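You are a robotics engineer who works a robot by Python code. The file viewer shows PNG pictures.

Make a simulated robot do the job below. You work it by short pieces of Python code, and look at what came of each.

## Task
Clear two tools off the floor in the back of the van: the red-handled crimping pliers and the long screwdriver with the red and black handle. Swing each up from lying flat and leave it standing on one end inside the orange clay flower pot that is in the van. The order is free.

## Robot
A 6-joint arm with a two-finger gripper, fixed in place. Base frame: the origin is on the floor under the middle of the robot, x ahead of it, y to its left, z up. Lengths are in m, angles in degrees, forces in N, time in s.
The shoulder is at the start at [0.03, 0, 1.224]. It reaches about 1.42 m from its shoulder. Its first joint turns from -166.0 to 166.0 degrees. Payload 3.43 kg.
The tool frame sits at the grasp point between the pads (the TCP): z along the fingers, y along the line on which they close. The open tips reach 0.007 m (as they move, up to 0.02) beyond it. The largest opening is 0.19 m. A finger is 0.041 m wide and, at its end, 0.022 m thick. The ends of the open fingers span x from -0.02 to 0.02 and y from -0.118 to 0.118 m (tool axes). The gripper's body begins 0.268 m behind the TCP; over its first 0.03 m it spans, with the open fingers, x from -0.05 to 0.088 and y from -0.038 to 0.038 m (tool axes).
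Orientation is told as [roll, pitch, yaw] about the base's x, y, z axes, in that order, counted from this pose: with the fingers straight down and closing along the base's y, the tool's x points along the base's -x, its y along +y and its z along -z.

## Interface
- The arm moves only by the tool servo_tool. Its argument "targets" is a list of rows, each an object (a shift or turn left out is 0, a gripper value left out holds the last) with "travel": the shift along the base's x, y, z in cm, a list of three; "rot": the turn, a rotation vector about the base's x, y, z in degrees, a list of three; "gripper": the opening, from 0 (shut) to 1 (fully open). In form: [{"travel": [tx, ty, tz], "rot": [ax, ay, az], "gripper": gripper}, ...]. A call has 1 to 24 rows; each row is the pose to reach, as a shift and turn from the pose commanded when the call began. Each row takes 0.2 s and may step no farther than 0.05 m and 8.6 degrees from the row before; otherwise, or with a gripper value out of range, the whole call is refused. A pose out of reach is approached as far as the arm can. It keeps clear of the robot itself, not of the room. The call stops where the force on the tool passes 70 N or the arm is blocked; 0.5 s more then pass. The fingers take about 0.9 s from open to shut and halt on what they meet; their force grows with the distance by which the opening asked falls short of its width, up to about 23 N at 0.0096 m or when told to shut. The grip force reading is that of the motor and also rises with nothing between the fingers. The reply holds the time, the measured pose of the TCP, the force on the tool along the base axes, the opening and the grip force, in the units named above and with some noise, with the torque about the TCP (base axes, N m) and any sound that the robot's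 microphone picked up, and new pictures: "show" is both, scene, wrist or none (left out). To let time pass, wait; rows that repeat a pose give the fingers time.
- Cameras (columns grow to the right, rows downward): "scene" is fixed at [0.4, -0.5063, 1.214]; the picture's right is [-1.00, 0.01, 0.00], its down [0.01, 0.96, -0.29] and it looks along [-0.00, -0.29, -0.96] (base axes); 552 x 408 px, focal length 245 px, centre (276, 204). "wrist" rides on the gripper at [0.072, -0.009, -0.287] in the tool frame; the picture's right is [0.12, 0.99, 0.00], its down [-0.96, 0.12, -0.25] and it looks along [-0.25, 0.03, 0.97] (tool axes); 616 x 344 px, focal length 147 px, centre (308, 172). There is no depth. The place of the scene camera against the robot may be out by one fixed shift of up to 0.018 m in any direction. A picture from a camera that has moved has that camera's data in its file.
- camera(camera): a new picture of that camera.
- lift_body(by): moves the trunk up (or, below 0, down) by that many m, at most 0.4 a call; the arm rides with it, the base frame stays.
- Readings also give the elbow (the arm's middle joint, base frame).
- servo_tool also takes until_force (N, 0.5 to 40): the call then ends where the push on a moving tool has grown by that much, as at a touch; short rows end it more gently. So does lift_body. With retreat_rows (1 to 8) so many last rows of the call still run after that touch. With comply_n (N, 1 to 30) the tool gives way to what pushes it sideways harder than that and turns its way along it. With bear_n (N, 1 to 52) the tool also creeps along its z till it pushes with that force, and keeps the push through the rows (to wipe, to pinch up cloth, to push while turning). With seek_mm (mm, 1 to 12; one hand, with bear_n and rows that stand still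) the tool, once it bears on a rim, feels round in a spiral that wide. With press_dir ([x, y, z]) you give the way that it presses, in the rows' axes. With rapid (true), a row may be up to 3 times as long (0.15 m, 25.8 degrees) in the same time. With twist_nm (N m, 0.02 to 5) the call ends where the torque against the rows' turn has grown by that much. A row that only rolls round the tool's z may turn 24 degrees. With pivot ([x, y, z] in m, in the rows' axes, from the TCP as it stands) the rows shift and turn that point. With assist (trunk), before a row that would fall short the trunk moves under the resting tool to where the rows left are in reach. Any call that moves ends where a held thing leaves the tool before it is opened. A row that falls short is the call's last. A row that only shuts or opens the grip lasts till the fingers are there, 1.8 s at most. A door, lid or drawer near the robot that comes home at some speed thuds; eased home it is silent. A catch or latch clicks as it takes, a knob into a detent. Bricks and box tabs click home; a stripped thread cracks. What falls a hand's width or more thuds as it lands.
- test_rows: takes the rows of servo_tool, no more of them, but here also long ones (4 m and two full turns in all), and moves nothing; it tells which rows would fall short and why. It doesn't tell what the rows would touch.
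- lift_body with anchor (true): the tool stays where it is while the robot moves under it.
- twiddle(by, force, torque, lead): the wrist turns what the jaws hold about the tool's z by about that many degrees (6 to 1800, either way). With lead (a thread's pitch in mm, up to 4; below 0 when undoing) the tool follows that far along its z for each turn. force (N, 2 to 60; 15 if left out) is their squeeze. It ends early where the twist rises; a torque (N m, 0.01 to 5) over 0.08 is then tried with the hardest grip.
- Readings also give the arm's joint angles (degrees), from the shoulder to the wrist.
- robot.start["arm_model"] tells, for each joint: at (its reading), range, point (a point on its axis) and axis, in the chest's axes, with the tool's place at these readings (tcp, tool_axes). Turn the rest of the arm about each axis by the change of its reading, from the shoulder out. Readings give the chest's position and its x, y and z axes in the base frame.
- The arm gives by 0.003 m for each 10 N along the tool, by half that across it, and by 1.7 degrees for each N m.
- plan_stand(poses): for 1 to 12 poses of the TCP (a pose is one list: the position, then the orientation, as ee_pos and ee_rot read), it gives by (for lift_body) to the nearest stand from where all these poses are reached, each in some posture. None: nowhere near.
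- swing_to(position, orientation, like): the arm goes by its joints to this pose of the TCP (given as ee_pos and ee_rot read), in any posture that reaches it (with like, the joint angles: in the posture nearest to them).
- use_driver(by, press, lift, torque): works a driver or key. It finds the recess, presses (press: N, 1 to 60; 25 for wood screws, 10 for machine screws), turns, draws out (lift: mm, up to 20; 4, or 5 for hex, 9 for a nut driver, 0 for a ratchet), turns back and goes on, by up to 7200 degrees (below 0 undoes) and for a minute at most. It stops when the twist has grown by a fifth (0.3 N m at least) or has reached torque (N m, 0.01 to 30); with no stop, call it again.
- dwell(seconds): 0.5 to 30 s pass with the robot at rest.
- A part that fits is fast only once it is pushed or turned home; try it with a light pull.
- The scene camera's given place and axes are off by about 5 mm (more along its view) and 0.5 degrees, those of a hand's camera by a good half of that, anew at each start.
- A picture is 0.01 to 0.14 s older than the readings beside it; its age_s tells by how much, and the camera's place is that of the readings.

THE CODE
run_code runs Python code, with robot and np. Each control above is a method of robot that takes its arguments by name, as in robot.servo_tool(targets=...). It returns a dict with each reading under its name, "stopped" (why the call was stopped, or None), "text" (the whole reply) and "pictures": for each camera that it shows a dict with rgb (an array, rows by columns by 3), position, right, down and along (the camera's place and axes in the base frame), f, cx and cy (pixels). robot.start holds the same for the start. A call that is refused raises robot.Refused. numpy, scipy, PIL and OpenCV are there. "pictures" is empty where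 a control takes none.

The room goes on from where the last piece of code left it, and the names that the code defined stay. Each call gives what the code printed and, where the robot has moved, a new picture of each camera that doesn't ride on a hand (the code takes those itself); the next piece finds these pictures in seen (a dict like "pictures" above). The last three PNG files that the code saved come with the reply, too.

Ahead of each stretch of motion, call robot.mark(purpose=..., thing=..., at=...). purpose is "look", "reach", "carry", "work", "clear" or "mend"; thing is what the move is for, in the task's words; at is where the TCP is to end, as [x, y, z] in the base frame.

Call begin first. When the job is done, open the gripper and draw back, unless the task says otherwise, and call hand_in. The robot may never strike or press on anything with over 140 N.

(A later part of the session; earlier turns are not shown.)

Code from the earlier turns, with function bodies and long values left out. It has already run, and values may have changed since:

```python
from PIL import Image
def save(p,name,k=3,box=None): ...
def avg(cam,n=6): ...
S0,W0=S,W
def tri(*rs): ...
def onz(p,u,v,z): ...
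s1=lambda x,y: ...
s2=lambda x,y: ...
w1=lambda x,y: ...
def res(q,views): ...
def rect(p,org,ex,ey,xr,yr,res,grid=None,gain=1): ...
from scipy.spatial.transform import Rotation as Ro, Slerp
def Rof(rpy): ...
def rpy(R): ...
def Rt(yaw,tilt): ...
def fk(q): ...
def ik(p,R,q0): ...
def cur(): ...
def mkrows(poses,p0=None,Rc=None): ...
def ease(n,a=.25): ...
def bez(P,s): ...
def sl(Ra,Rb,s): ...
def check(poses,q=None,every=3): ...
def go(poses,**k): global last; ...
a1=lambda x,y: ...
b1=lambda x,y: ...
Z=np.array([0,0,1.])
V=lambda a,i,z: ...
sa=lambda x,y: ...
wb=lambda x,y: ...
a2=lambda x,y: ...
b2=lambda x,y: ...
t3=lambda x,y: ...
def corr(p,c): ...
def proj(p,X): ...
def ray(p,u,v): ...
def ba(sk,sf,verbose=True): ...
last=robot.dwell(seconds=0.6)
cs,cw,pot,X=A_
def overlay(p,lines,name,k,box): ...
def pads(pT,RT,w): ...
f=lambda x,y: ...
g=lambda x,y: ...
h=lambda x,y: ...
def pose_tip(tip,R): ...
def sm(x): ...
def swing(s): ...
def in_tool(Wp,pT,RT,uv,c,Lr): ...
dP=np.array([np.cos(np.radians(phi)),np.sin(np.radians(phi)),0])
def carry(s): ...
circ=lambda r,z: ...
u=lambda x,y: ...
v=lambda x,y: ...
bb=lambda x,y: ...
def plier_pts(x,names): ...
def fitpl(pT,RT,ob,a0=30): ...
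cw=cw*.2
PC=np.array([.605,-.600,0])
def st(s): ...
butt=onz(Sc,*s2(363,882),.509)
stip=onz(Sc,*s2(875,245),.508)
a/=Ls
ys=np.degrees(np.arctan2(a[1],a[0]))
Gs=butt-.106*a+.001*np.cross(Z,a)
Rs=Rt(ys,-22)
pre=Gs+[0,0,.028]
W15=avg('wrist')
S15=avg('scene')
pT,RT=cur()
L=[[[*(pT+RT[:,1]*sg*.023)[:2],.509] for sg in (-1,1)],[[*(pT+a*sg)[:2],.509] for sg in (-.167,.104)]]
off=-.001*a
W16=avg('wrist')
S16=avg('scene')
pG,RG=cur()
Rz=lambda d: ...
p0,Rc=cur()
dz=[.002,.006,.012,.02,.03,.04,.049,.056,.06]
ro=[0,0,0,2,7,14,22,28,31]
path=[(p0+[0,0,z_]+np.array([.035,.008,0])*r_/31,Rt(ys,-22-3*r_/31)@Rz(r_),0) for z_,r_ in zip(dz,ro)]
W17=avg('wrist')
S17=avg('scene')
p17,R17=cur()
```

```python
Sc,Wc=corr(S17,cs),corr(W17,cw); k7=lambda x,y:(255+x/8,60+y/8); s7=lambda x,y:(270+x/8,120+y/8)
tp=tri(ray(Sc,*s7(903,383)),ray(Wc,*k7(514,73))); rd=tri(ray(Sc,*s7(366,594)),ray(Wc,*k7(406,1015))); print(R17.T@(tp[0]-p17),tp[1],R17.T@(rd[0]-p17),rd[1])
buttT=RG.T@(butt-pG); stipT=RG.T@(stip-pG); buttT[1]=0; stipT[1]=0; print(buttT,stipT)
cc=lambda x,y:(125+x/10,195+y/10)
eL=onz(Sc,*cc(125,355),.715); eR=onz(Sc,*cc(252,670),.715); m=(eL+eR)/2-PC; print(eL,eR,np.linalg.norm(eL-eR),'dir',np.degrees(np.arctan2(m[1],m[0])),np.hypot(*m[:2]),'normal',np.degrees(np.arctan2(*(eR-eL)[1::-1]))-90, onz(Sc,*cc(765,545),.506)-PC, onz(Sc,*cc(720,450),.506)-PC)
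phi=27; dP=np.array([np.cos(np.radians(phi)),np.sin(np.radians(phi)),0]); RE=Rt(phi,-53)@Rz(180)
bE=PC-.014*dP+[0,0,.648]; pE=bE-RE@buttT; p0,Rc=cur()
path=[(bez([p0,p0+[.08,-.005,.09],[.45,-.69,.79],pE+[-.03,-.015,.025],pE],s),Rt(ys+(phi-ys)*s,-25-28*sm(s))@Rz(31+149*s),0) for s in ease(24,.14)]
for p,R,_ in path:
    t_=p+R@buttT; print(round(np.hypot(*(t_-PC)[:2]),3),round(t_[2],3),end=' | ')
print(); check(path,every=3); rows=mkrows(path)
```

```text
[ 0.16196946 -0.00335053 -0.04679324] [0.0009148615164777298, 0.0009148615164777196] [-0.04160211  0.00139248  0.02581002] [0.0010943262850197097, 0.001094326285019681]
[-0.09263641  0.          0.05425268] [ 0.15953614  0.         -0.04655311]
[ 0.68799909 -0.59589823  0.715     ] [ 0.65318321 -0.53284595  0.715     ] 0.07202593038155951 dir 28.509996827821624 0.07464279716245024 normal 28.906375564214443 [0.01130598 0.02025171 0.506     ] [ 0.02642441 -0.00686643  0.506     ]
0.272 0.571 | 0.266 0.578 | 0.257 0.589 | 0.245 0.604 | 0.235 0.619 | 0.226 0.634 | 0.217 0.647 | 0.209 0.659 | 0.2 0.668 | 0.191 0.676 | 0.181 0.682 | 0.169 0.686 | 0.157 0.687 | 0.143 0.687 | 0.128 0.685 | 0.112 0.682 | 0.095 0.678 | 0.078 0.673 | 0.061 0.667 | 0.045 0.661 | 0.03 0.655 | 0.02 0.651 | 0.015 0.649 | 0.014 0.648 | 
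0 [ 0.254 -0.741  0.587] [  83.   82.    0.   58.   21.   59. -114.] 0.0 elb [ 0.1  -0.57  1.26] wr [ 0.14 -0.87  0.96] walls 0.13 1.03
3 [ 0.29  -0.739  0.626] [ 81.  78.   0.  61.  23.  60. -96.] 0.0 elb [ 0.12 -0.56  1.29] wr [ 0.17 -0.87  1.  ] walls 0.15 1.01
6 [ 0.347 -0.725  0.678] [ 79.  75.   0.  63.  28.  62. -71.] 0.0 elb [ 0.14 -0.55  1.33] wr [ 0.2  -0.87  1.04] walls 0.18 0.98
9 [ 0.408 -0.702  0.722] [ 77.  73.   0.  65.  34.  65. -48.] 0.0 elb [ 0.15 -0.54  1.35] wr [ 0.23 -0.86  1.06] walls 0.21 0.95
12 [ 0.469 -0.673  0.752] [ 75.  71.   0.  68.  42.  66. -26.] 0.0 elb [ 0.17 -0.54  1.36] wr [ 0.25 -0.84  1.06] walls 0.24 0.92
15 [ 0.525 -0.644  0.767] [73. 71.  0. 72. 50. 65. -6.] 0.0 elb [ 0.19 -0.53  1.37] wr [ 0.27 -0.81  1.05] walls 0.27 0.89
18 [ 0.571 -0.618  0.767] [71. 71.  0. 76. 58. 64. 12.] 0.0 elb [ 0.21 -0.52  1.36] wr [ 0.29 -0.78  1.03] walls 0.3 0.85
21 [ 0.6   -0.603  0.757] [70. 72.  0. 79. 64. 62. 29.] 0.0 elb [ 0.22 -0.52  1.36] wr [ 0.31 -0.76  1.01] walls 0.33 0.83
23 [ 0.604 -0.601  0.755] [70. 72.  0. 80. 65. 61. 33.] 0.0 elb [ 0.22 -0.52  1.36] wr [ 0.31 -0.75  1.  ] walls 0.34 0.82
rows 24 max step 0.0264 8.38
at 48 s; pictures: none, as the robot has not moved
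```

```python
go(path)
W18=avg('wrist'); S18=avg('scene'); p18,R18=cur()
L=[circ(.070,.628),[p18+R18@buttT,p18+R18@stipT]]
overlay(corr(S18,cs),L,'a.png',6,(50,180,250,310)); overlay(corr(W18,cw),L,'b.png',6,(245,60,375,260))
```

```text
rows 24 max step 0.0264 8.38
None
time_s: 53.5
ee_pos: [0.603, -0.5991, 0.7532]
ee_rot: [0.0, 53.1, -152.9]
contact_force: [0.4, 0.1, -0.4]
moment: [-0.02, -0.01, -0.06]
gripper_width: 0.0276
finger_force: 23.1
joint angles: [69.7, 71.7, 0.0, 79.6, 64.9, 61.3, 32.9]
elbow: [0.2225, -0.5233, 1.3623]
joints allow a turn about the tool's z of: [140.0, -200.0]
trunk travel left (down, up): [-0.201, 0.239]
chest position: [0.0006, 0.0005, 1.2229]
chest axes: [[1.0, 0.0, -0.0005], [0.0, 1.0, 0.0], [0.0005, 0.0, 1.0]]
at 54 s; pictures: scene, a.png, b.png
```

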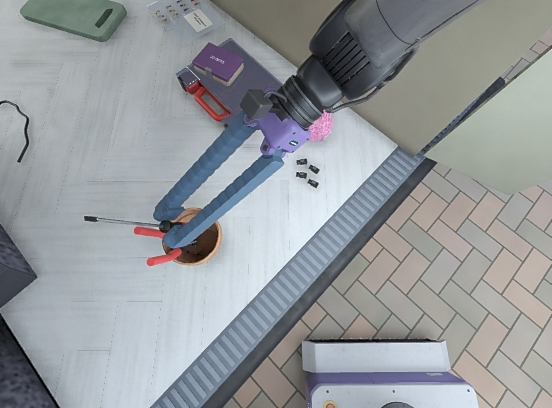

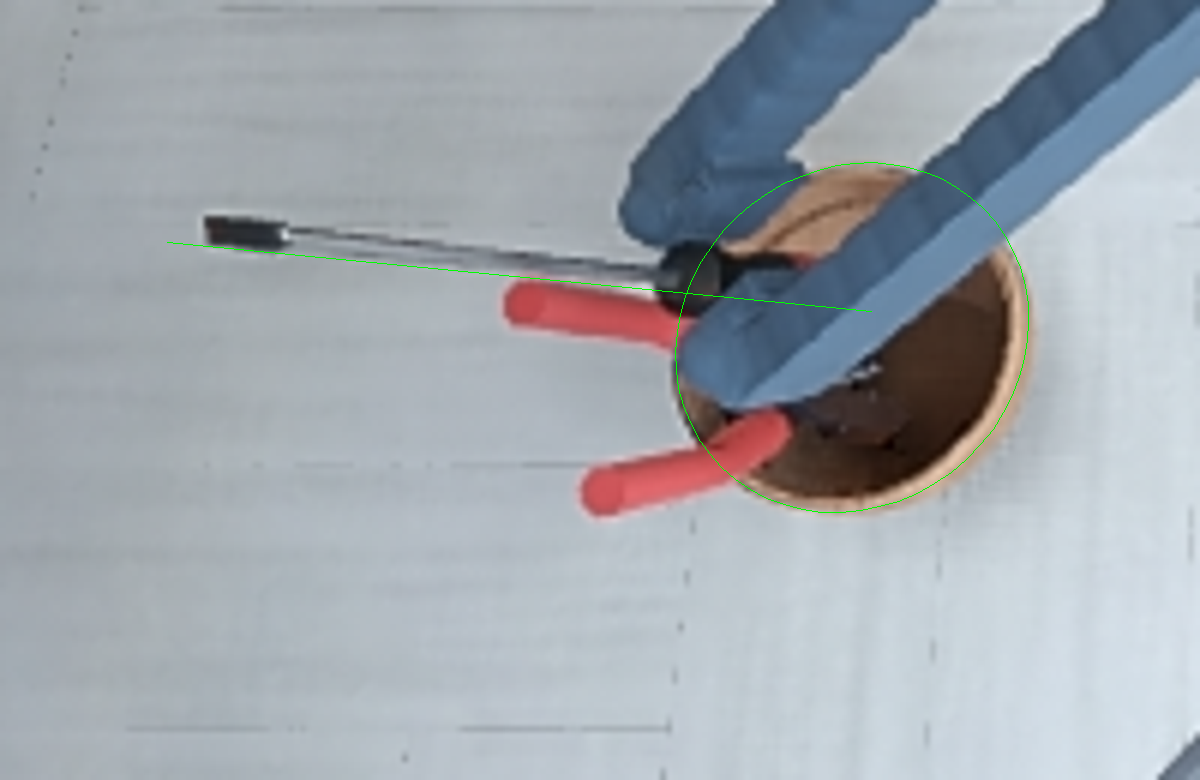

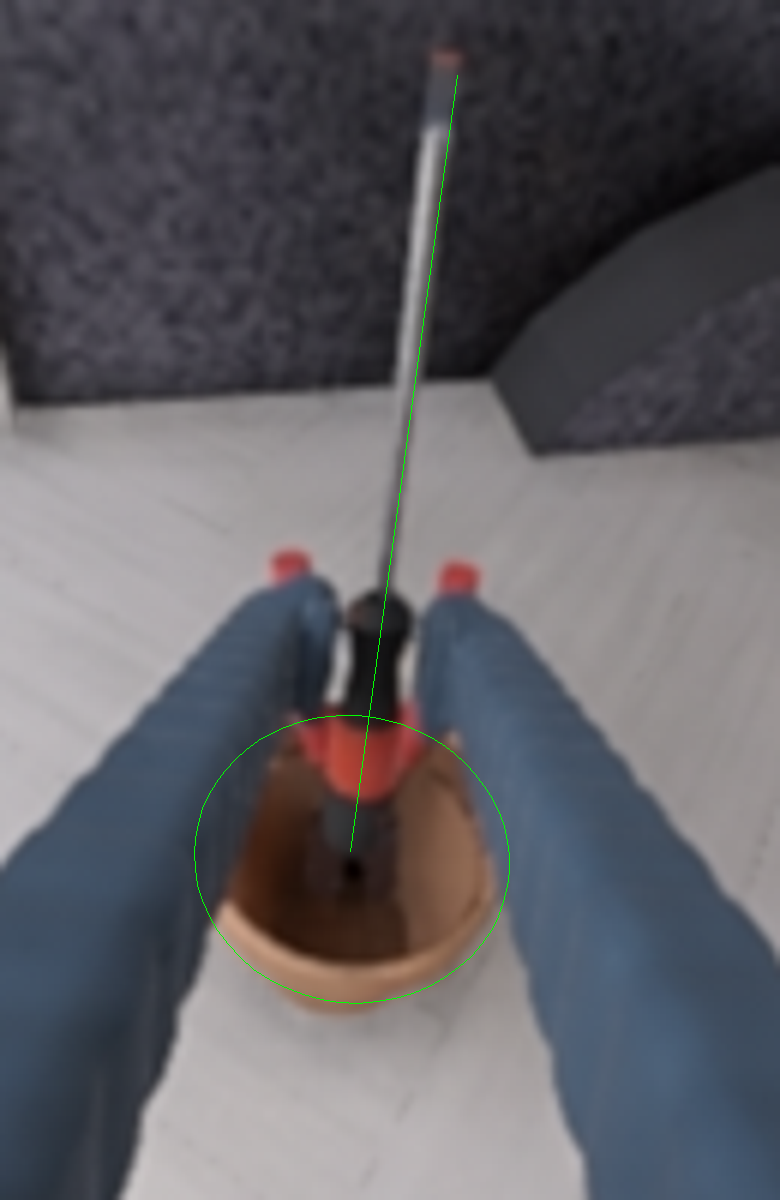

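```python
RE=Rt(28,-51)@Rz(180); pe=PC-.009*dP+[0,0,.523]-RE@buttT; p0,Rc=cur(); print(pe,(pe-PC)@dP)
robot.mark(purpose='carry',thing='long screwdriver with the red and black handle',at=(pe-[0,0,.016]).tolist())
go([(p0+(pe-p0)*s,sl(Rc,RE,s),0) for s in ease(9,.3)])
if not last['stopped']:
    go([(pe-[0,0,d],RE,0) for d in np.arange(.002,.0281,.002)],until_force=2.0)
W19=avg('wrist'); S19=avg('scene'); p19,R19=cur(); print(p19+R19@buttT)
save(S19,'a.png',9,(110,185,245,290)); save(W19,'b.png',8,(250,110,370,235))
```

```text
[ 0.61122795 -0.59651065  0.62913433] 0.00713327297584833
rows 9 max step 0.0197 0.36
None
time_s: 55.6
ee_pos: [0.6116, -0.5971, 0.6298]
ee_rot: [0.0, 51.2, -152.0]
contact_force: [0.0, -0.3, -1.4]
moment: [-0.02, -0.02, -0.03]
gripper_width: 0.0276
finger_force: 22.4
joint angles: [68.5, 82.4, 0.0, 70.7, 65.0, 58.8, 31.7]
elbow: [0.2396, -0.5317, 1.2517]
joints allow a turn about the tool's z of: [140.0, -200.0]
trunk travel left (down, up): [-0.201, 0.239]
chest position: [0.001, 0.0005, 1.2227]
chest axes: [[1.0, 0.0, -0.0007], [0.0, 1.0, 0.0001], [0.0007, -0.0001, 1.0]]
rows 14 max step 0.0028 0.2
stopped in row 11: the force on the tool changed by as much as was asked; the commanded pose now lies on the row's line, as far along as the tool got
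time_s: 58.3
ee_pos: [0.6113, -0.5974, 0.6114]
ee_rot: [-0.4, 50.6, -152.1]
contact_force: [-1.5, 0.2, -1.7]
moment: [-0.04, -0.02, -0.01]
gripper_width: 0.0276
finger_force: 22.1
joint angles: [68.3, 83.9, 0.0, 69.2, 64.6, 58.3, 32.1]
elbow: [0.2407, -0.5348, 1.2412]
joints allow a turn about the tool's z of: [140.0, -200.0]
trunk travel left (down, up): [-0.201, 0.239]
chest position: [0.0009, 0.0004, 1.2227]
chest axes: [[1.0, 0.0, -0.0006], [0.0, 1.0, 0.0002], [0.0006, -0.0002, 1.0]]
stopped in row 11: the force on the tool changed by as much as was asked; the commanded pose now lies on the row's line, as far along as the tool got
[ 0.59620718 -0.60496267  0.50538174]
at 58 s; pictures: scene, a.png, b.png
```

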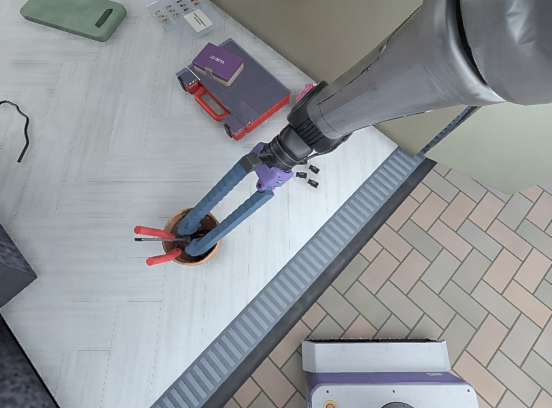

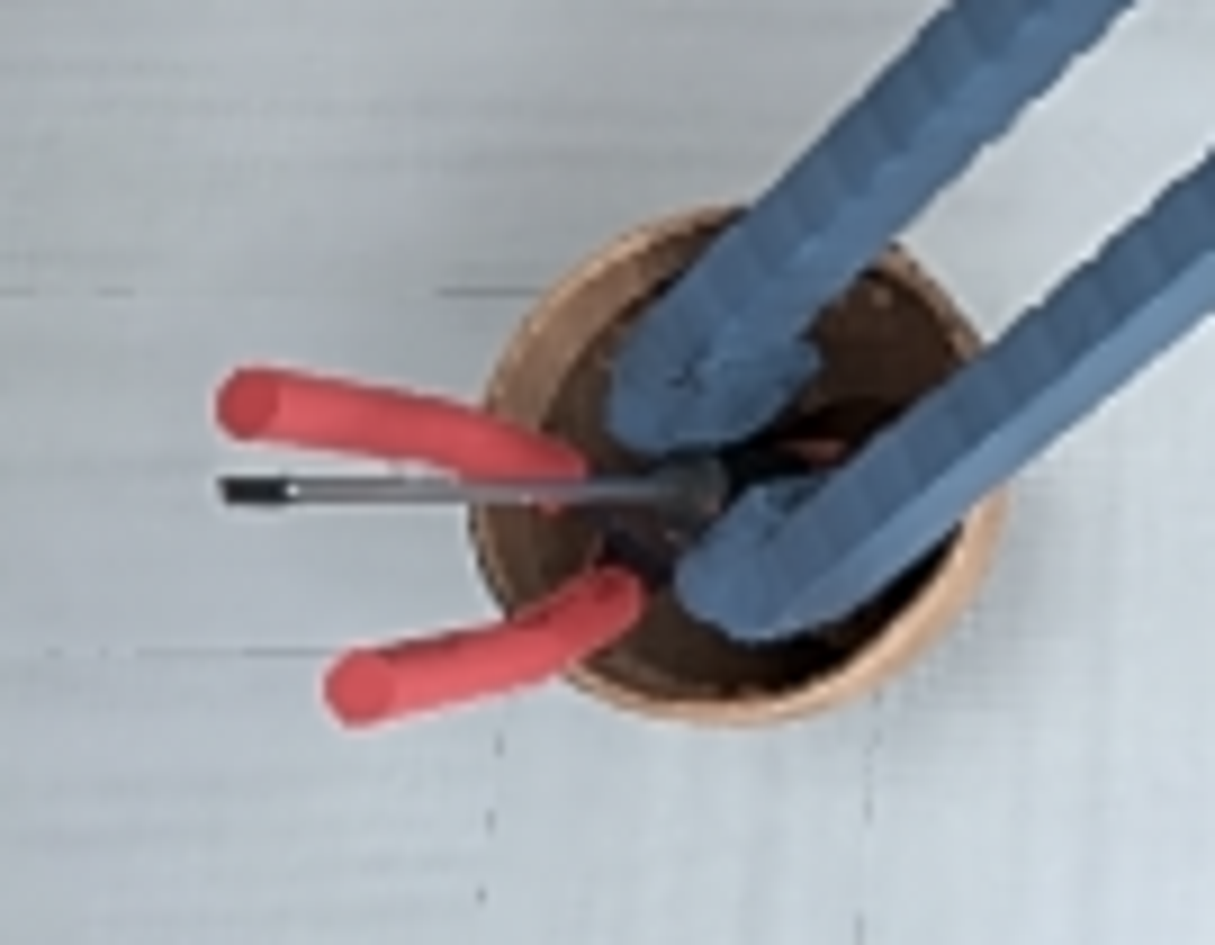

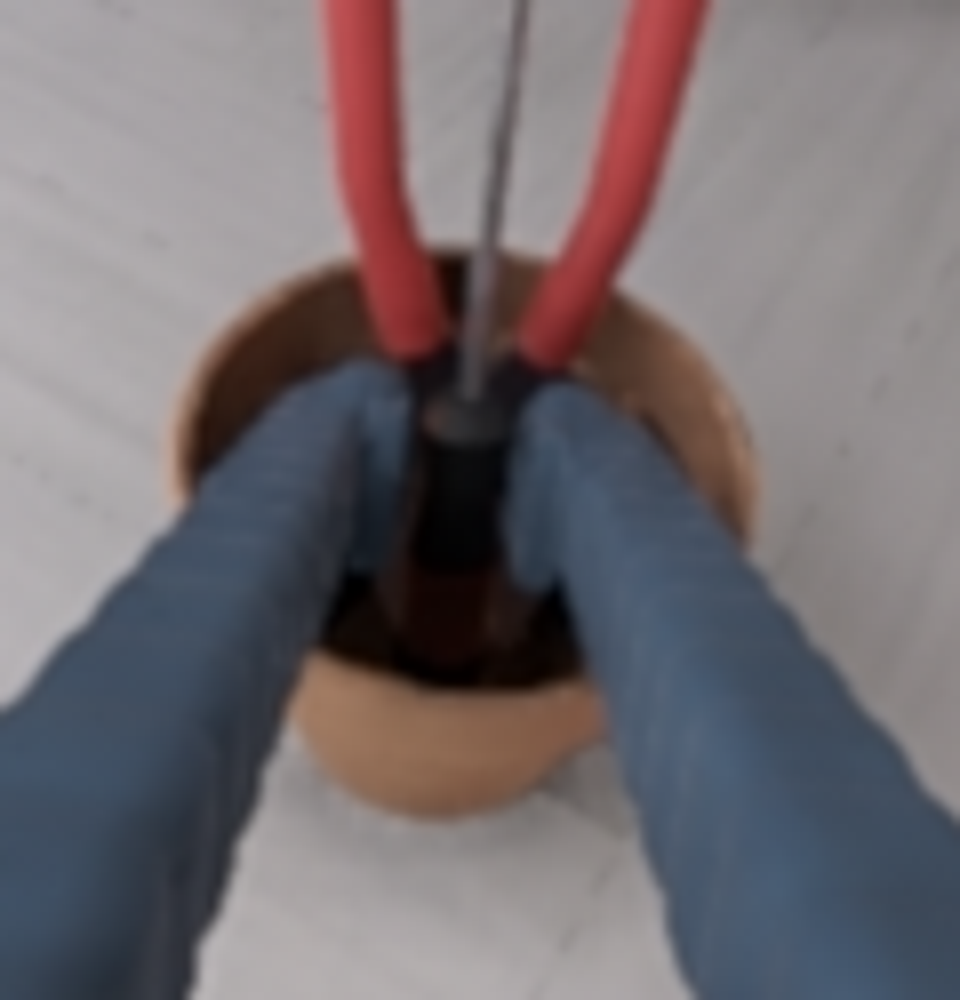

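```python
p0,Rc=cur(); pOut=p0-.15*dP+[0,0,.17]
robot.mark(purpose='clear',thing='long screwdriver with the red and black handle',at=pOut.tolist())
go([(p0,Rc,g) for g in (.026,.031,.037)])
W20=avg('wrist'); S20=avg('scene')
save(S20,'a.png',9,(110,185,245,290)); save(W20,'b.png',6,(240,60,380,235))
```

```text
rows 3 max step 0 0
None
time_s: 59.7
ee_pos: [0.6109, -0.5975, 0.6129]
ee_rot: [0.3, 50.6, -151.7]
contact_force: [1.7, 1.7, 3.7]
mean force: [1.43, 0.68, 1.88]
moment: [-0.07, 0.19, -0.05]
gripper_width: 0.0361
finger_force: 0.1
joint angles: [68.3, 83.7, 0.0, 69.7, 65.0, 58.0, 31.5]
elbow: [0.2409, -0.5332, 1.2433]
joints allow a turn about the tool's z of: [140.0, -200.0]
trunk travel left (down, up): [-0.201, 0.239]
chest position: [0.0008, 0.0006, 1.2228]
chest axes: [[1.0, 0.0, -0.0005], [0.0, 1.0, 0.0001], [0.0005, -0.0001, 1.0]]
at 60 s; pictures: scene, a.png, b.png
```

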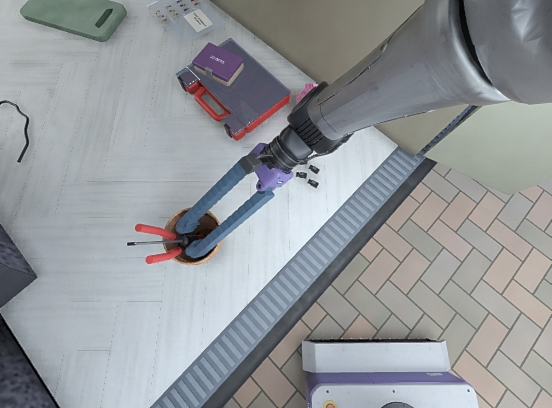

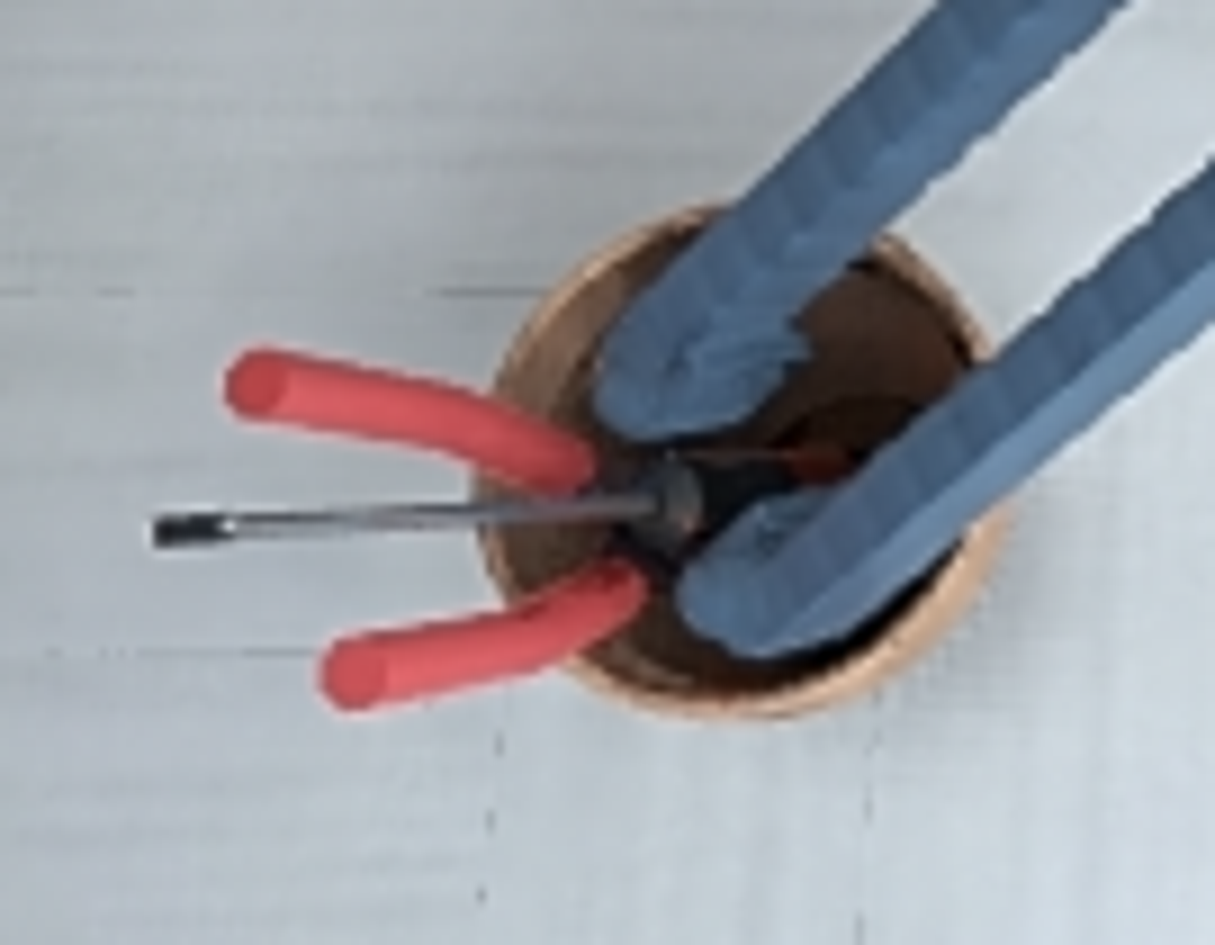

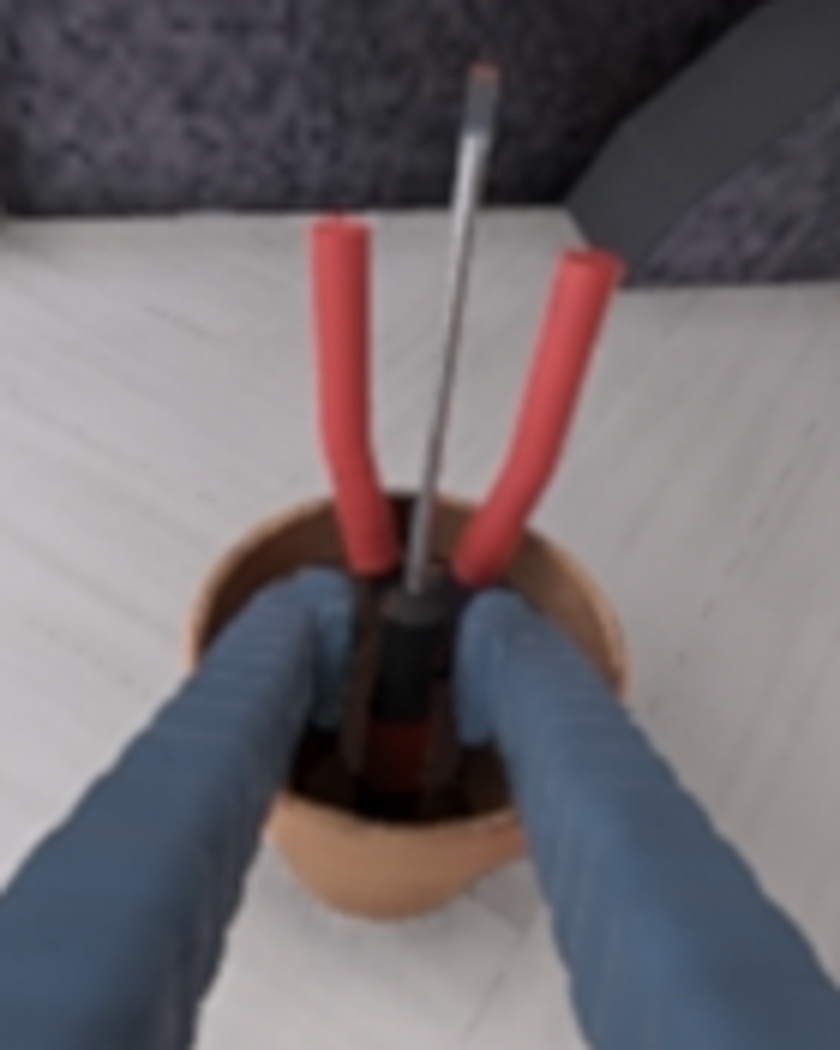

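```python
p0,Rc=cur()
prof=[(0,.002,.036),(0,.005,.036),(.001,.011,.036),(.004,.021,.036),(.011,.037,.036),(.024,.058,.038),(.044,.083,.05),(.07,.109,.08),(.098,.132,.11),(.122,.15,.14),(.139,.162,.17),(.148,.168,.19),(.15,.17,.19)]
path=[(p0-b*dP+[0,0,z_],Rc,g) for b,z_,g in prof]
check(path,every=6); go(path)
W21=avg('wrist'); S21=avg('scene')
save(S21,'a.png',9,(110,185,245,290)); save(W21,'b.png',8,(245,135,370,270))
```

```text
0 [ 0.611 -0.598  0.615] [68. 84.  0. 70. 65. 58. 32.] 0.0 elb [ 0.24 -0.53  1.24] wr [ 0.33 -0.75  0.88] walls 0.35 0.81
6 [ 0.572 -0.617  0.696] [71. 76.  0. 75. 61. 60. 33.] 0.0 elb [ 0.21 -0.53  1.31] wr [ 0.29 -0.77  0.96] walls 0.31 0.85
12 [ 0.477 -0.666  0.783] [79. 70.  0. 75. 54. 67. 36.] 0.0 elb [ 0.14 -0.54  1.37] wr [ 0.19 -0.82  1.05] walls 0.21 0.95
rows 13 max step 0.0368 0
None
time_s: 62.7
ee_pos: [0.4784, -0.6654, 0.7812]
ee_rot: [-0.3, 50.8, -152.0]
contact_force: [0.9, 0.8, 0.9]
moment: [-0.03, 0.02, -0.05]
gripper_width: 0.1894
finger_force: 0.0
joint angles: [78.7, 70.4, 0.0, 74.8, 53.6, 67.1, 36.6]
elbow: [0.1396, -0.5408, 1.3723]
joints allow a turn about the tool's z of: [130.0, -210.0]
trunk travel left (down, up): [-0.201, 0.239]
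chest position: [0.0006, 0.0008, 1.2227]
chest axes: [[1.0, 0.0, -0.0003], [0.0, 1.0, -0.0001], [0.0003, 0.0001, 1.0]]
at 63 s; pictures: scene, a.png, b.png
```

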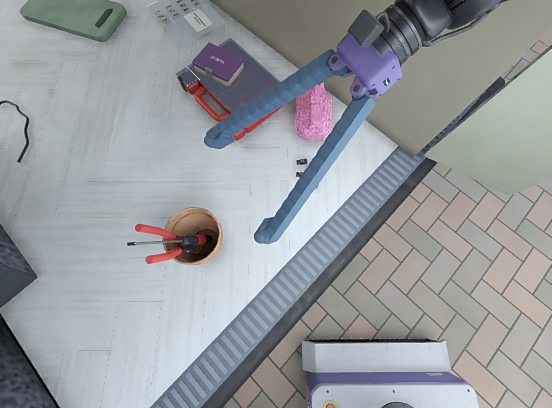

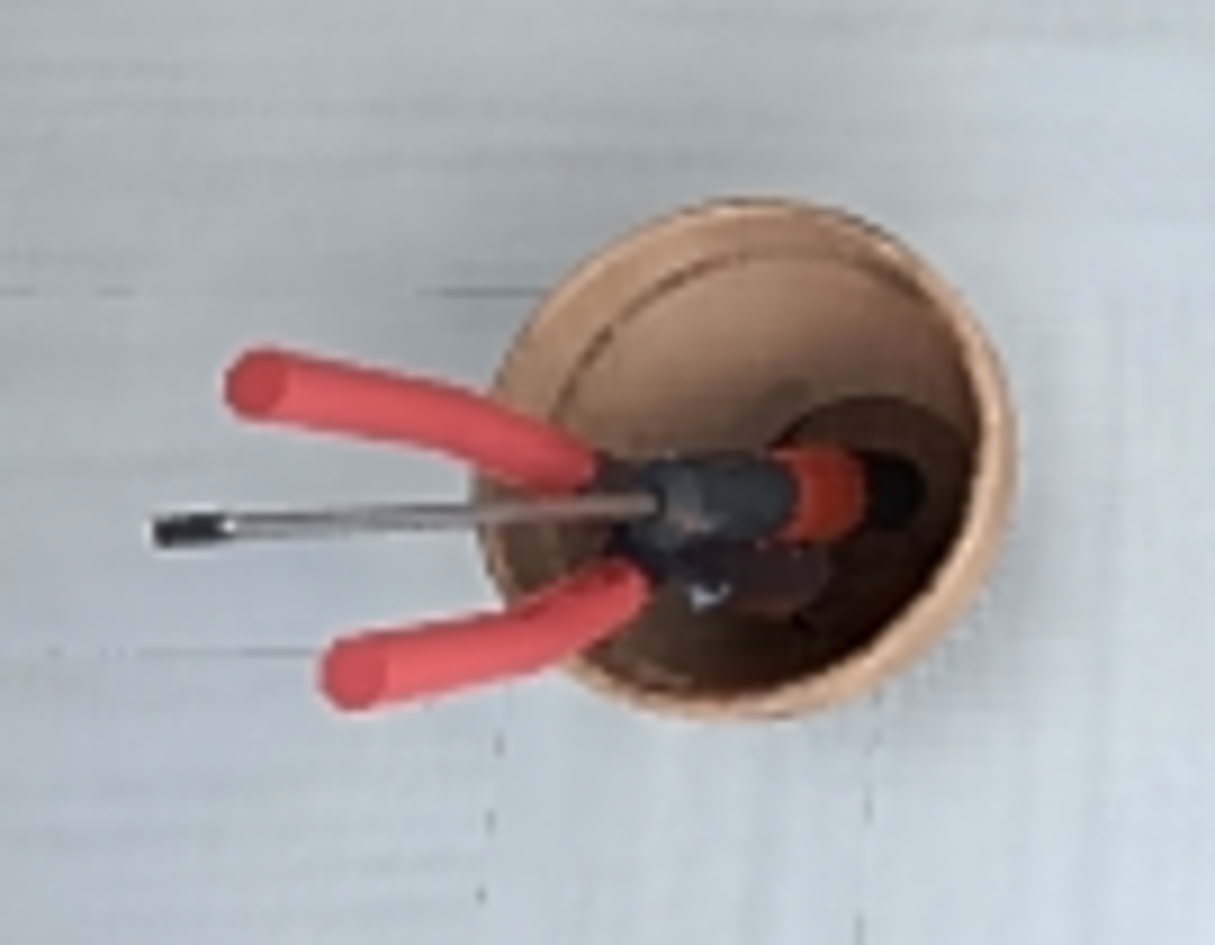

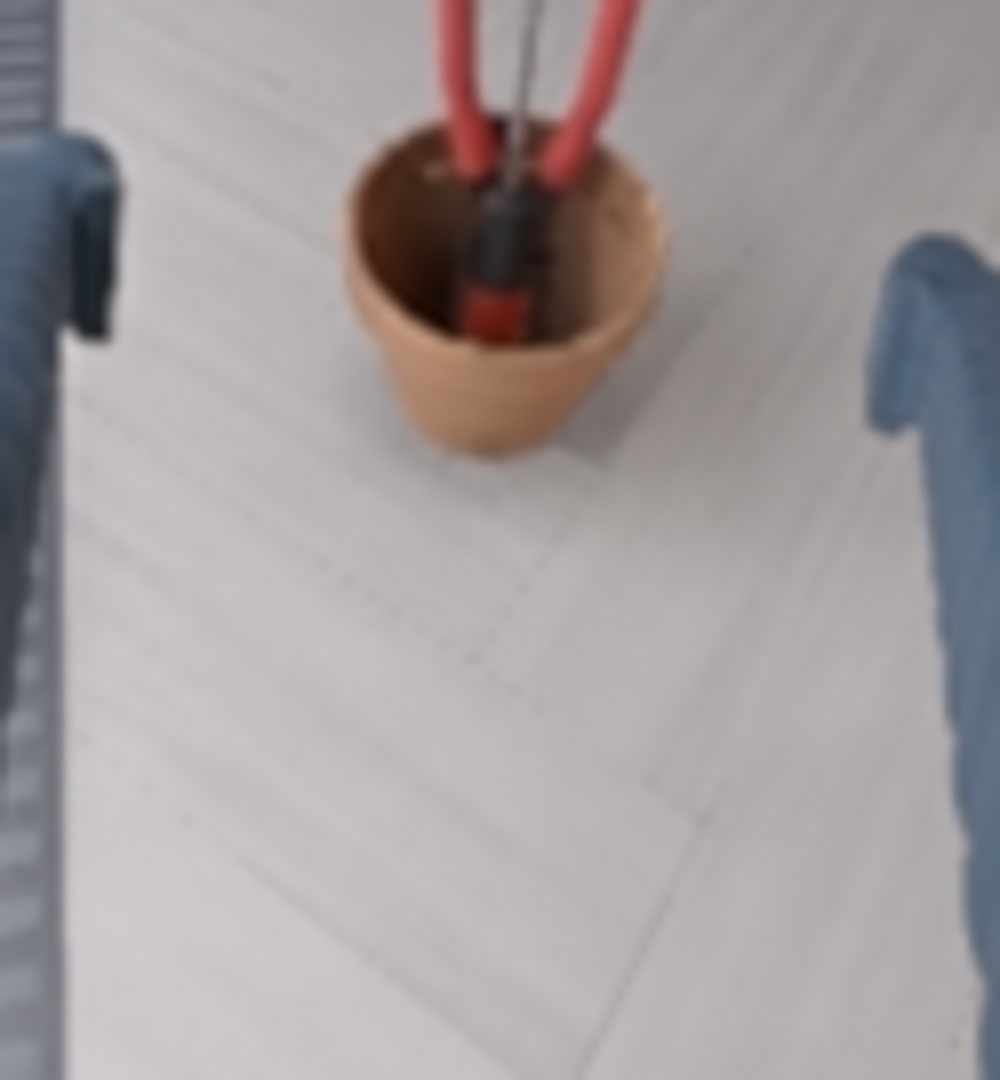

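```python
Sc=corr(S21,cs); Wc=corr(W20,cw); e=lambda x,y:(110+x/9,185+y/9); w_=lambda x,y:(240+x/6,60+y/6)
T=tri(ray(Sc,*e(153,531)),ray(Wc,*w_(485,65)))[0]; B=onz(Sc,*e(893,487),.512)
H=(tri(ray(Sc,*e(255,383)),ray(Wc,*w_(592,258)))[0]+tri(ray(Sc,*e(352,673)),ray(Wc,*w_(341,225)))[0])/2; J=PC+.018*dP+[0,0,.505]
for n,(u_,l_) in {'screwdriver':(T,B),'pliers':(H,J)}.items():
    d_=u_-l_; print(n,u_.round(3),round(np.linalg.norm(d_),3),'lean',round(np.degrees(np.arccos(d_[2]/np.linalg.norm(d_))),1))
Image.fromarray(np.hstack([S0['rgb'],S21['rgb']]).astype(np.uint8)).resize((1656,612)).save('a.png')
```

```text
screwdriver [ 0.675 -0.561  0.764] 0.269 lean 20.2
pliers [ 0.665 -0.568  0.726] 0.227 lean 12.9
at 63 s; pictures: a.png
```

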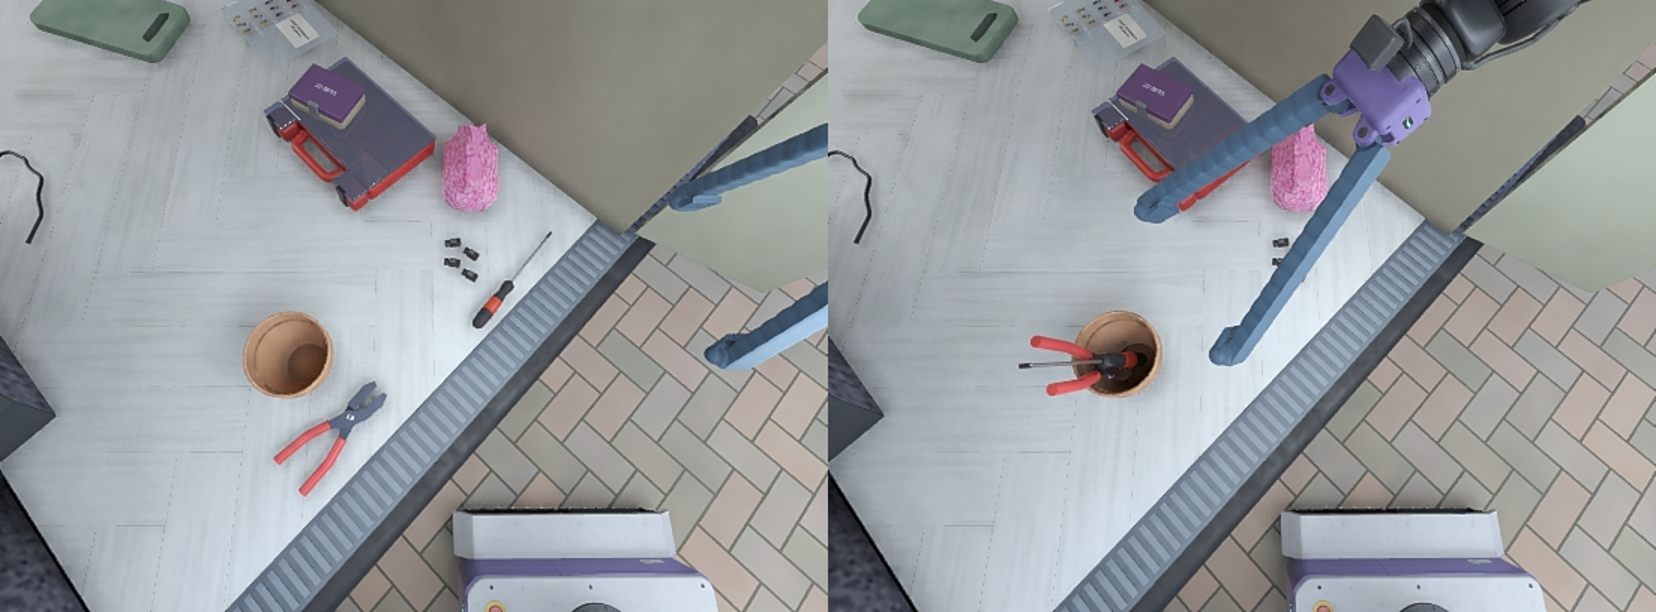

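Request:
hand_in()

```text
Handed in.
```

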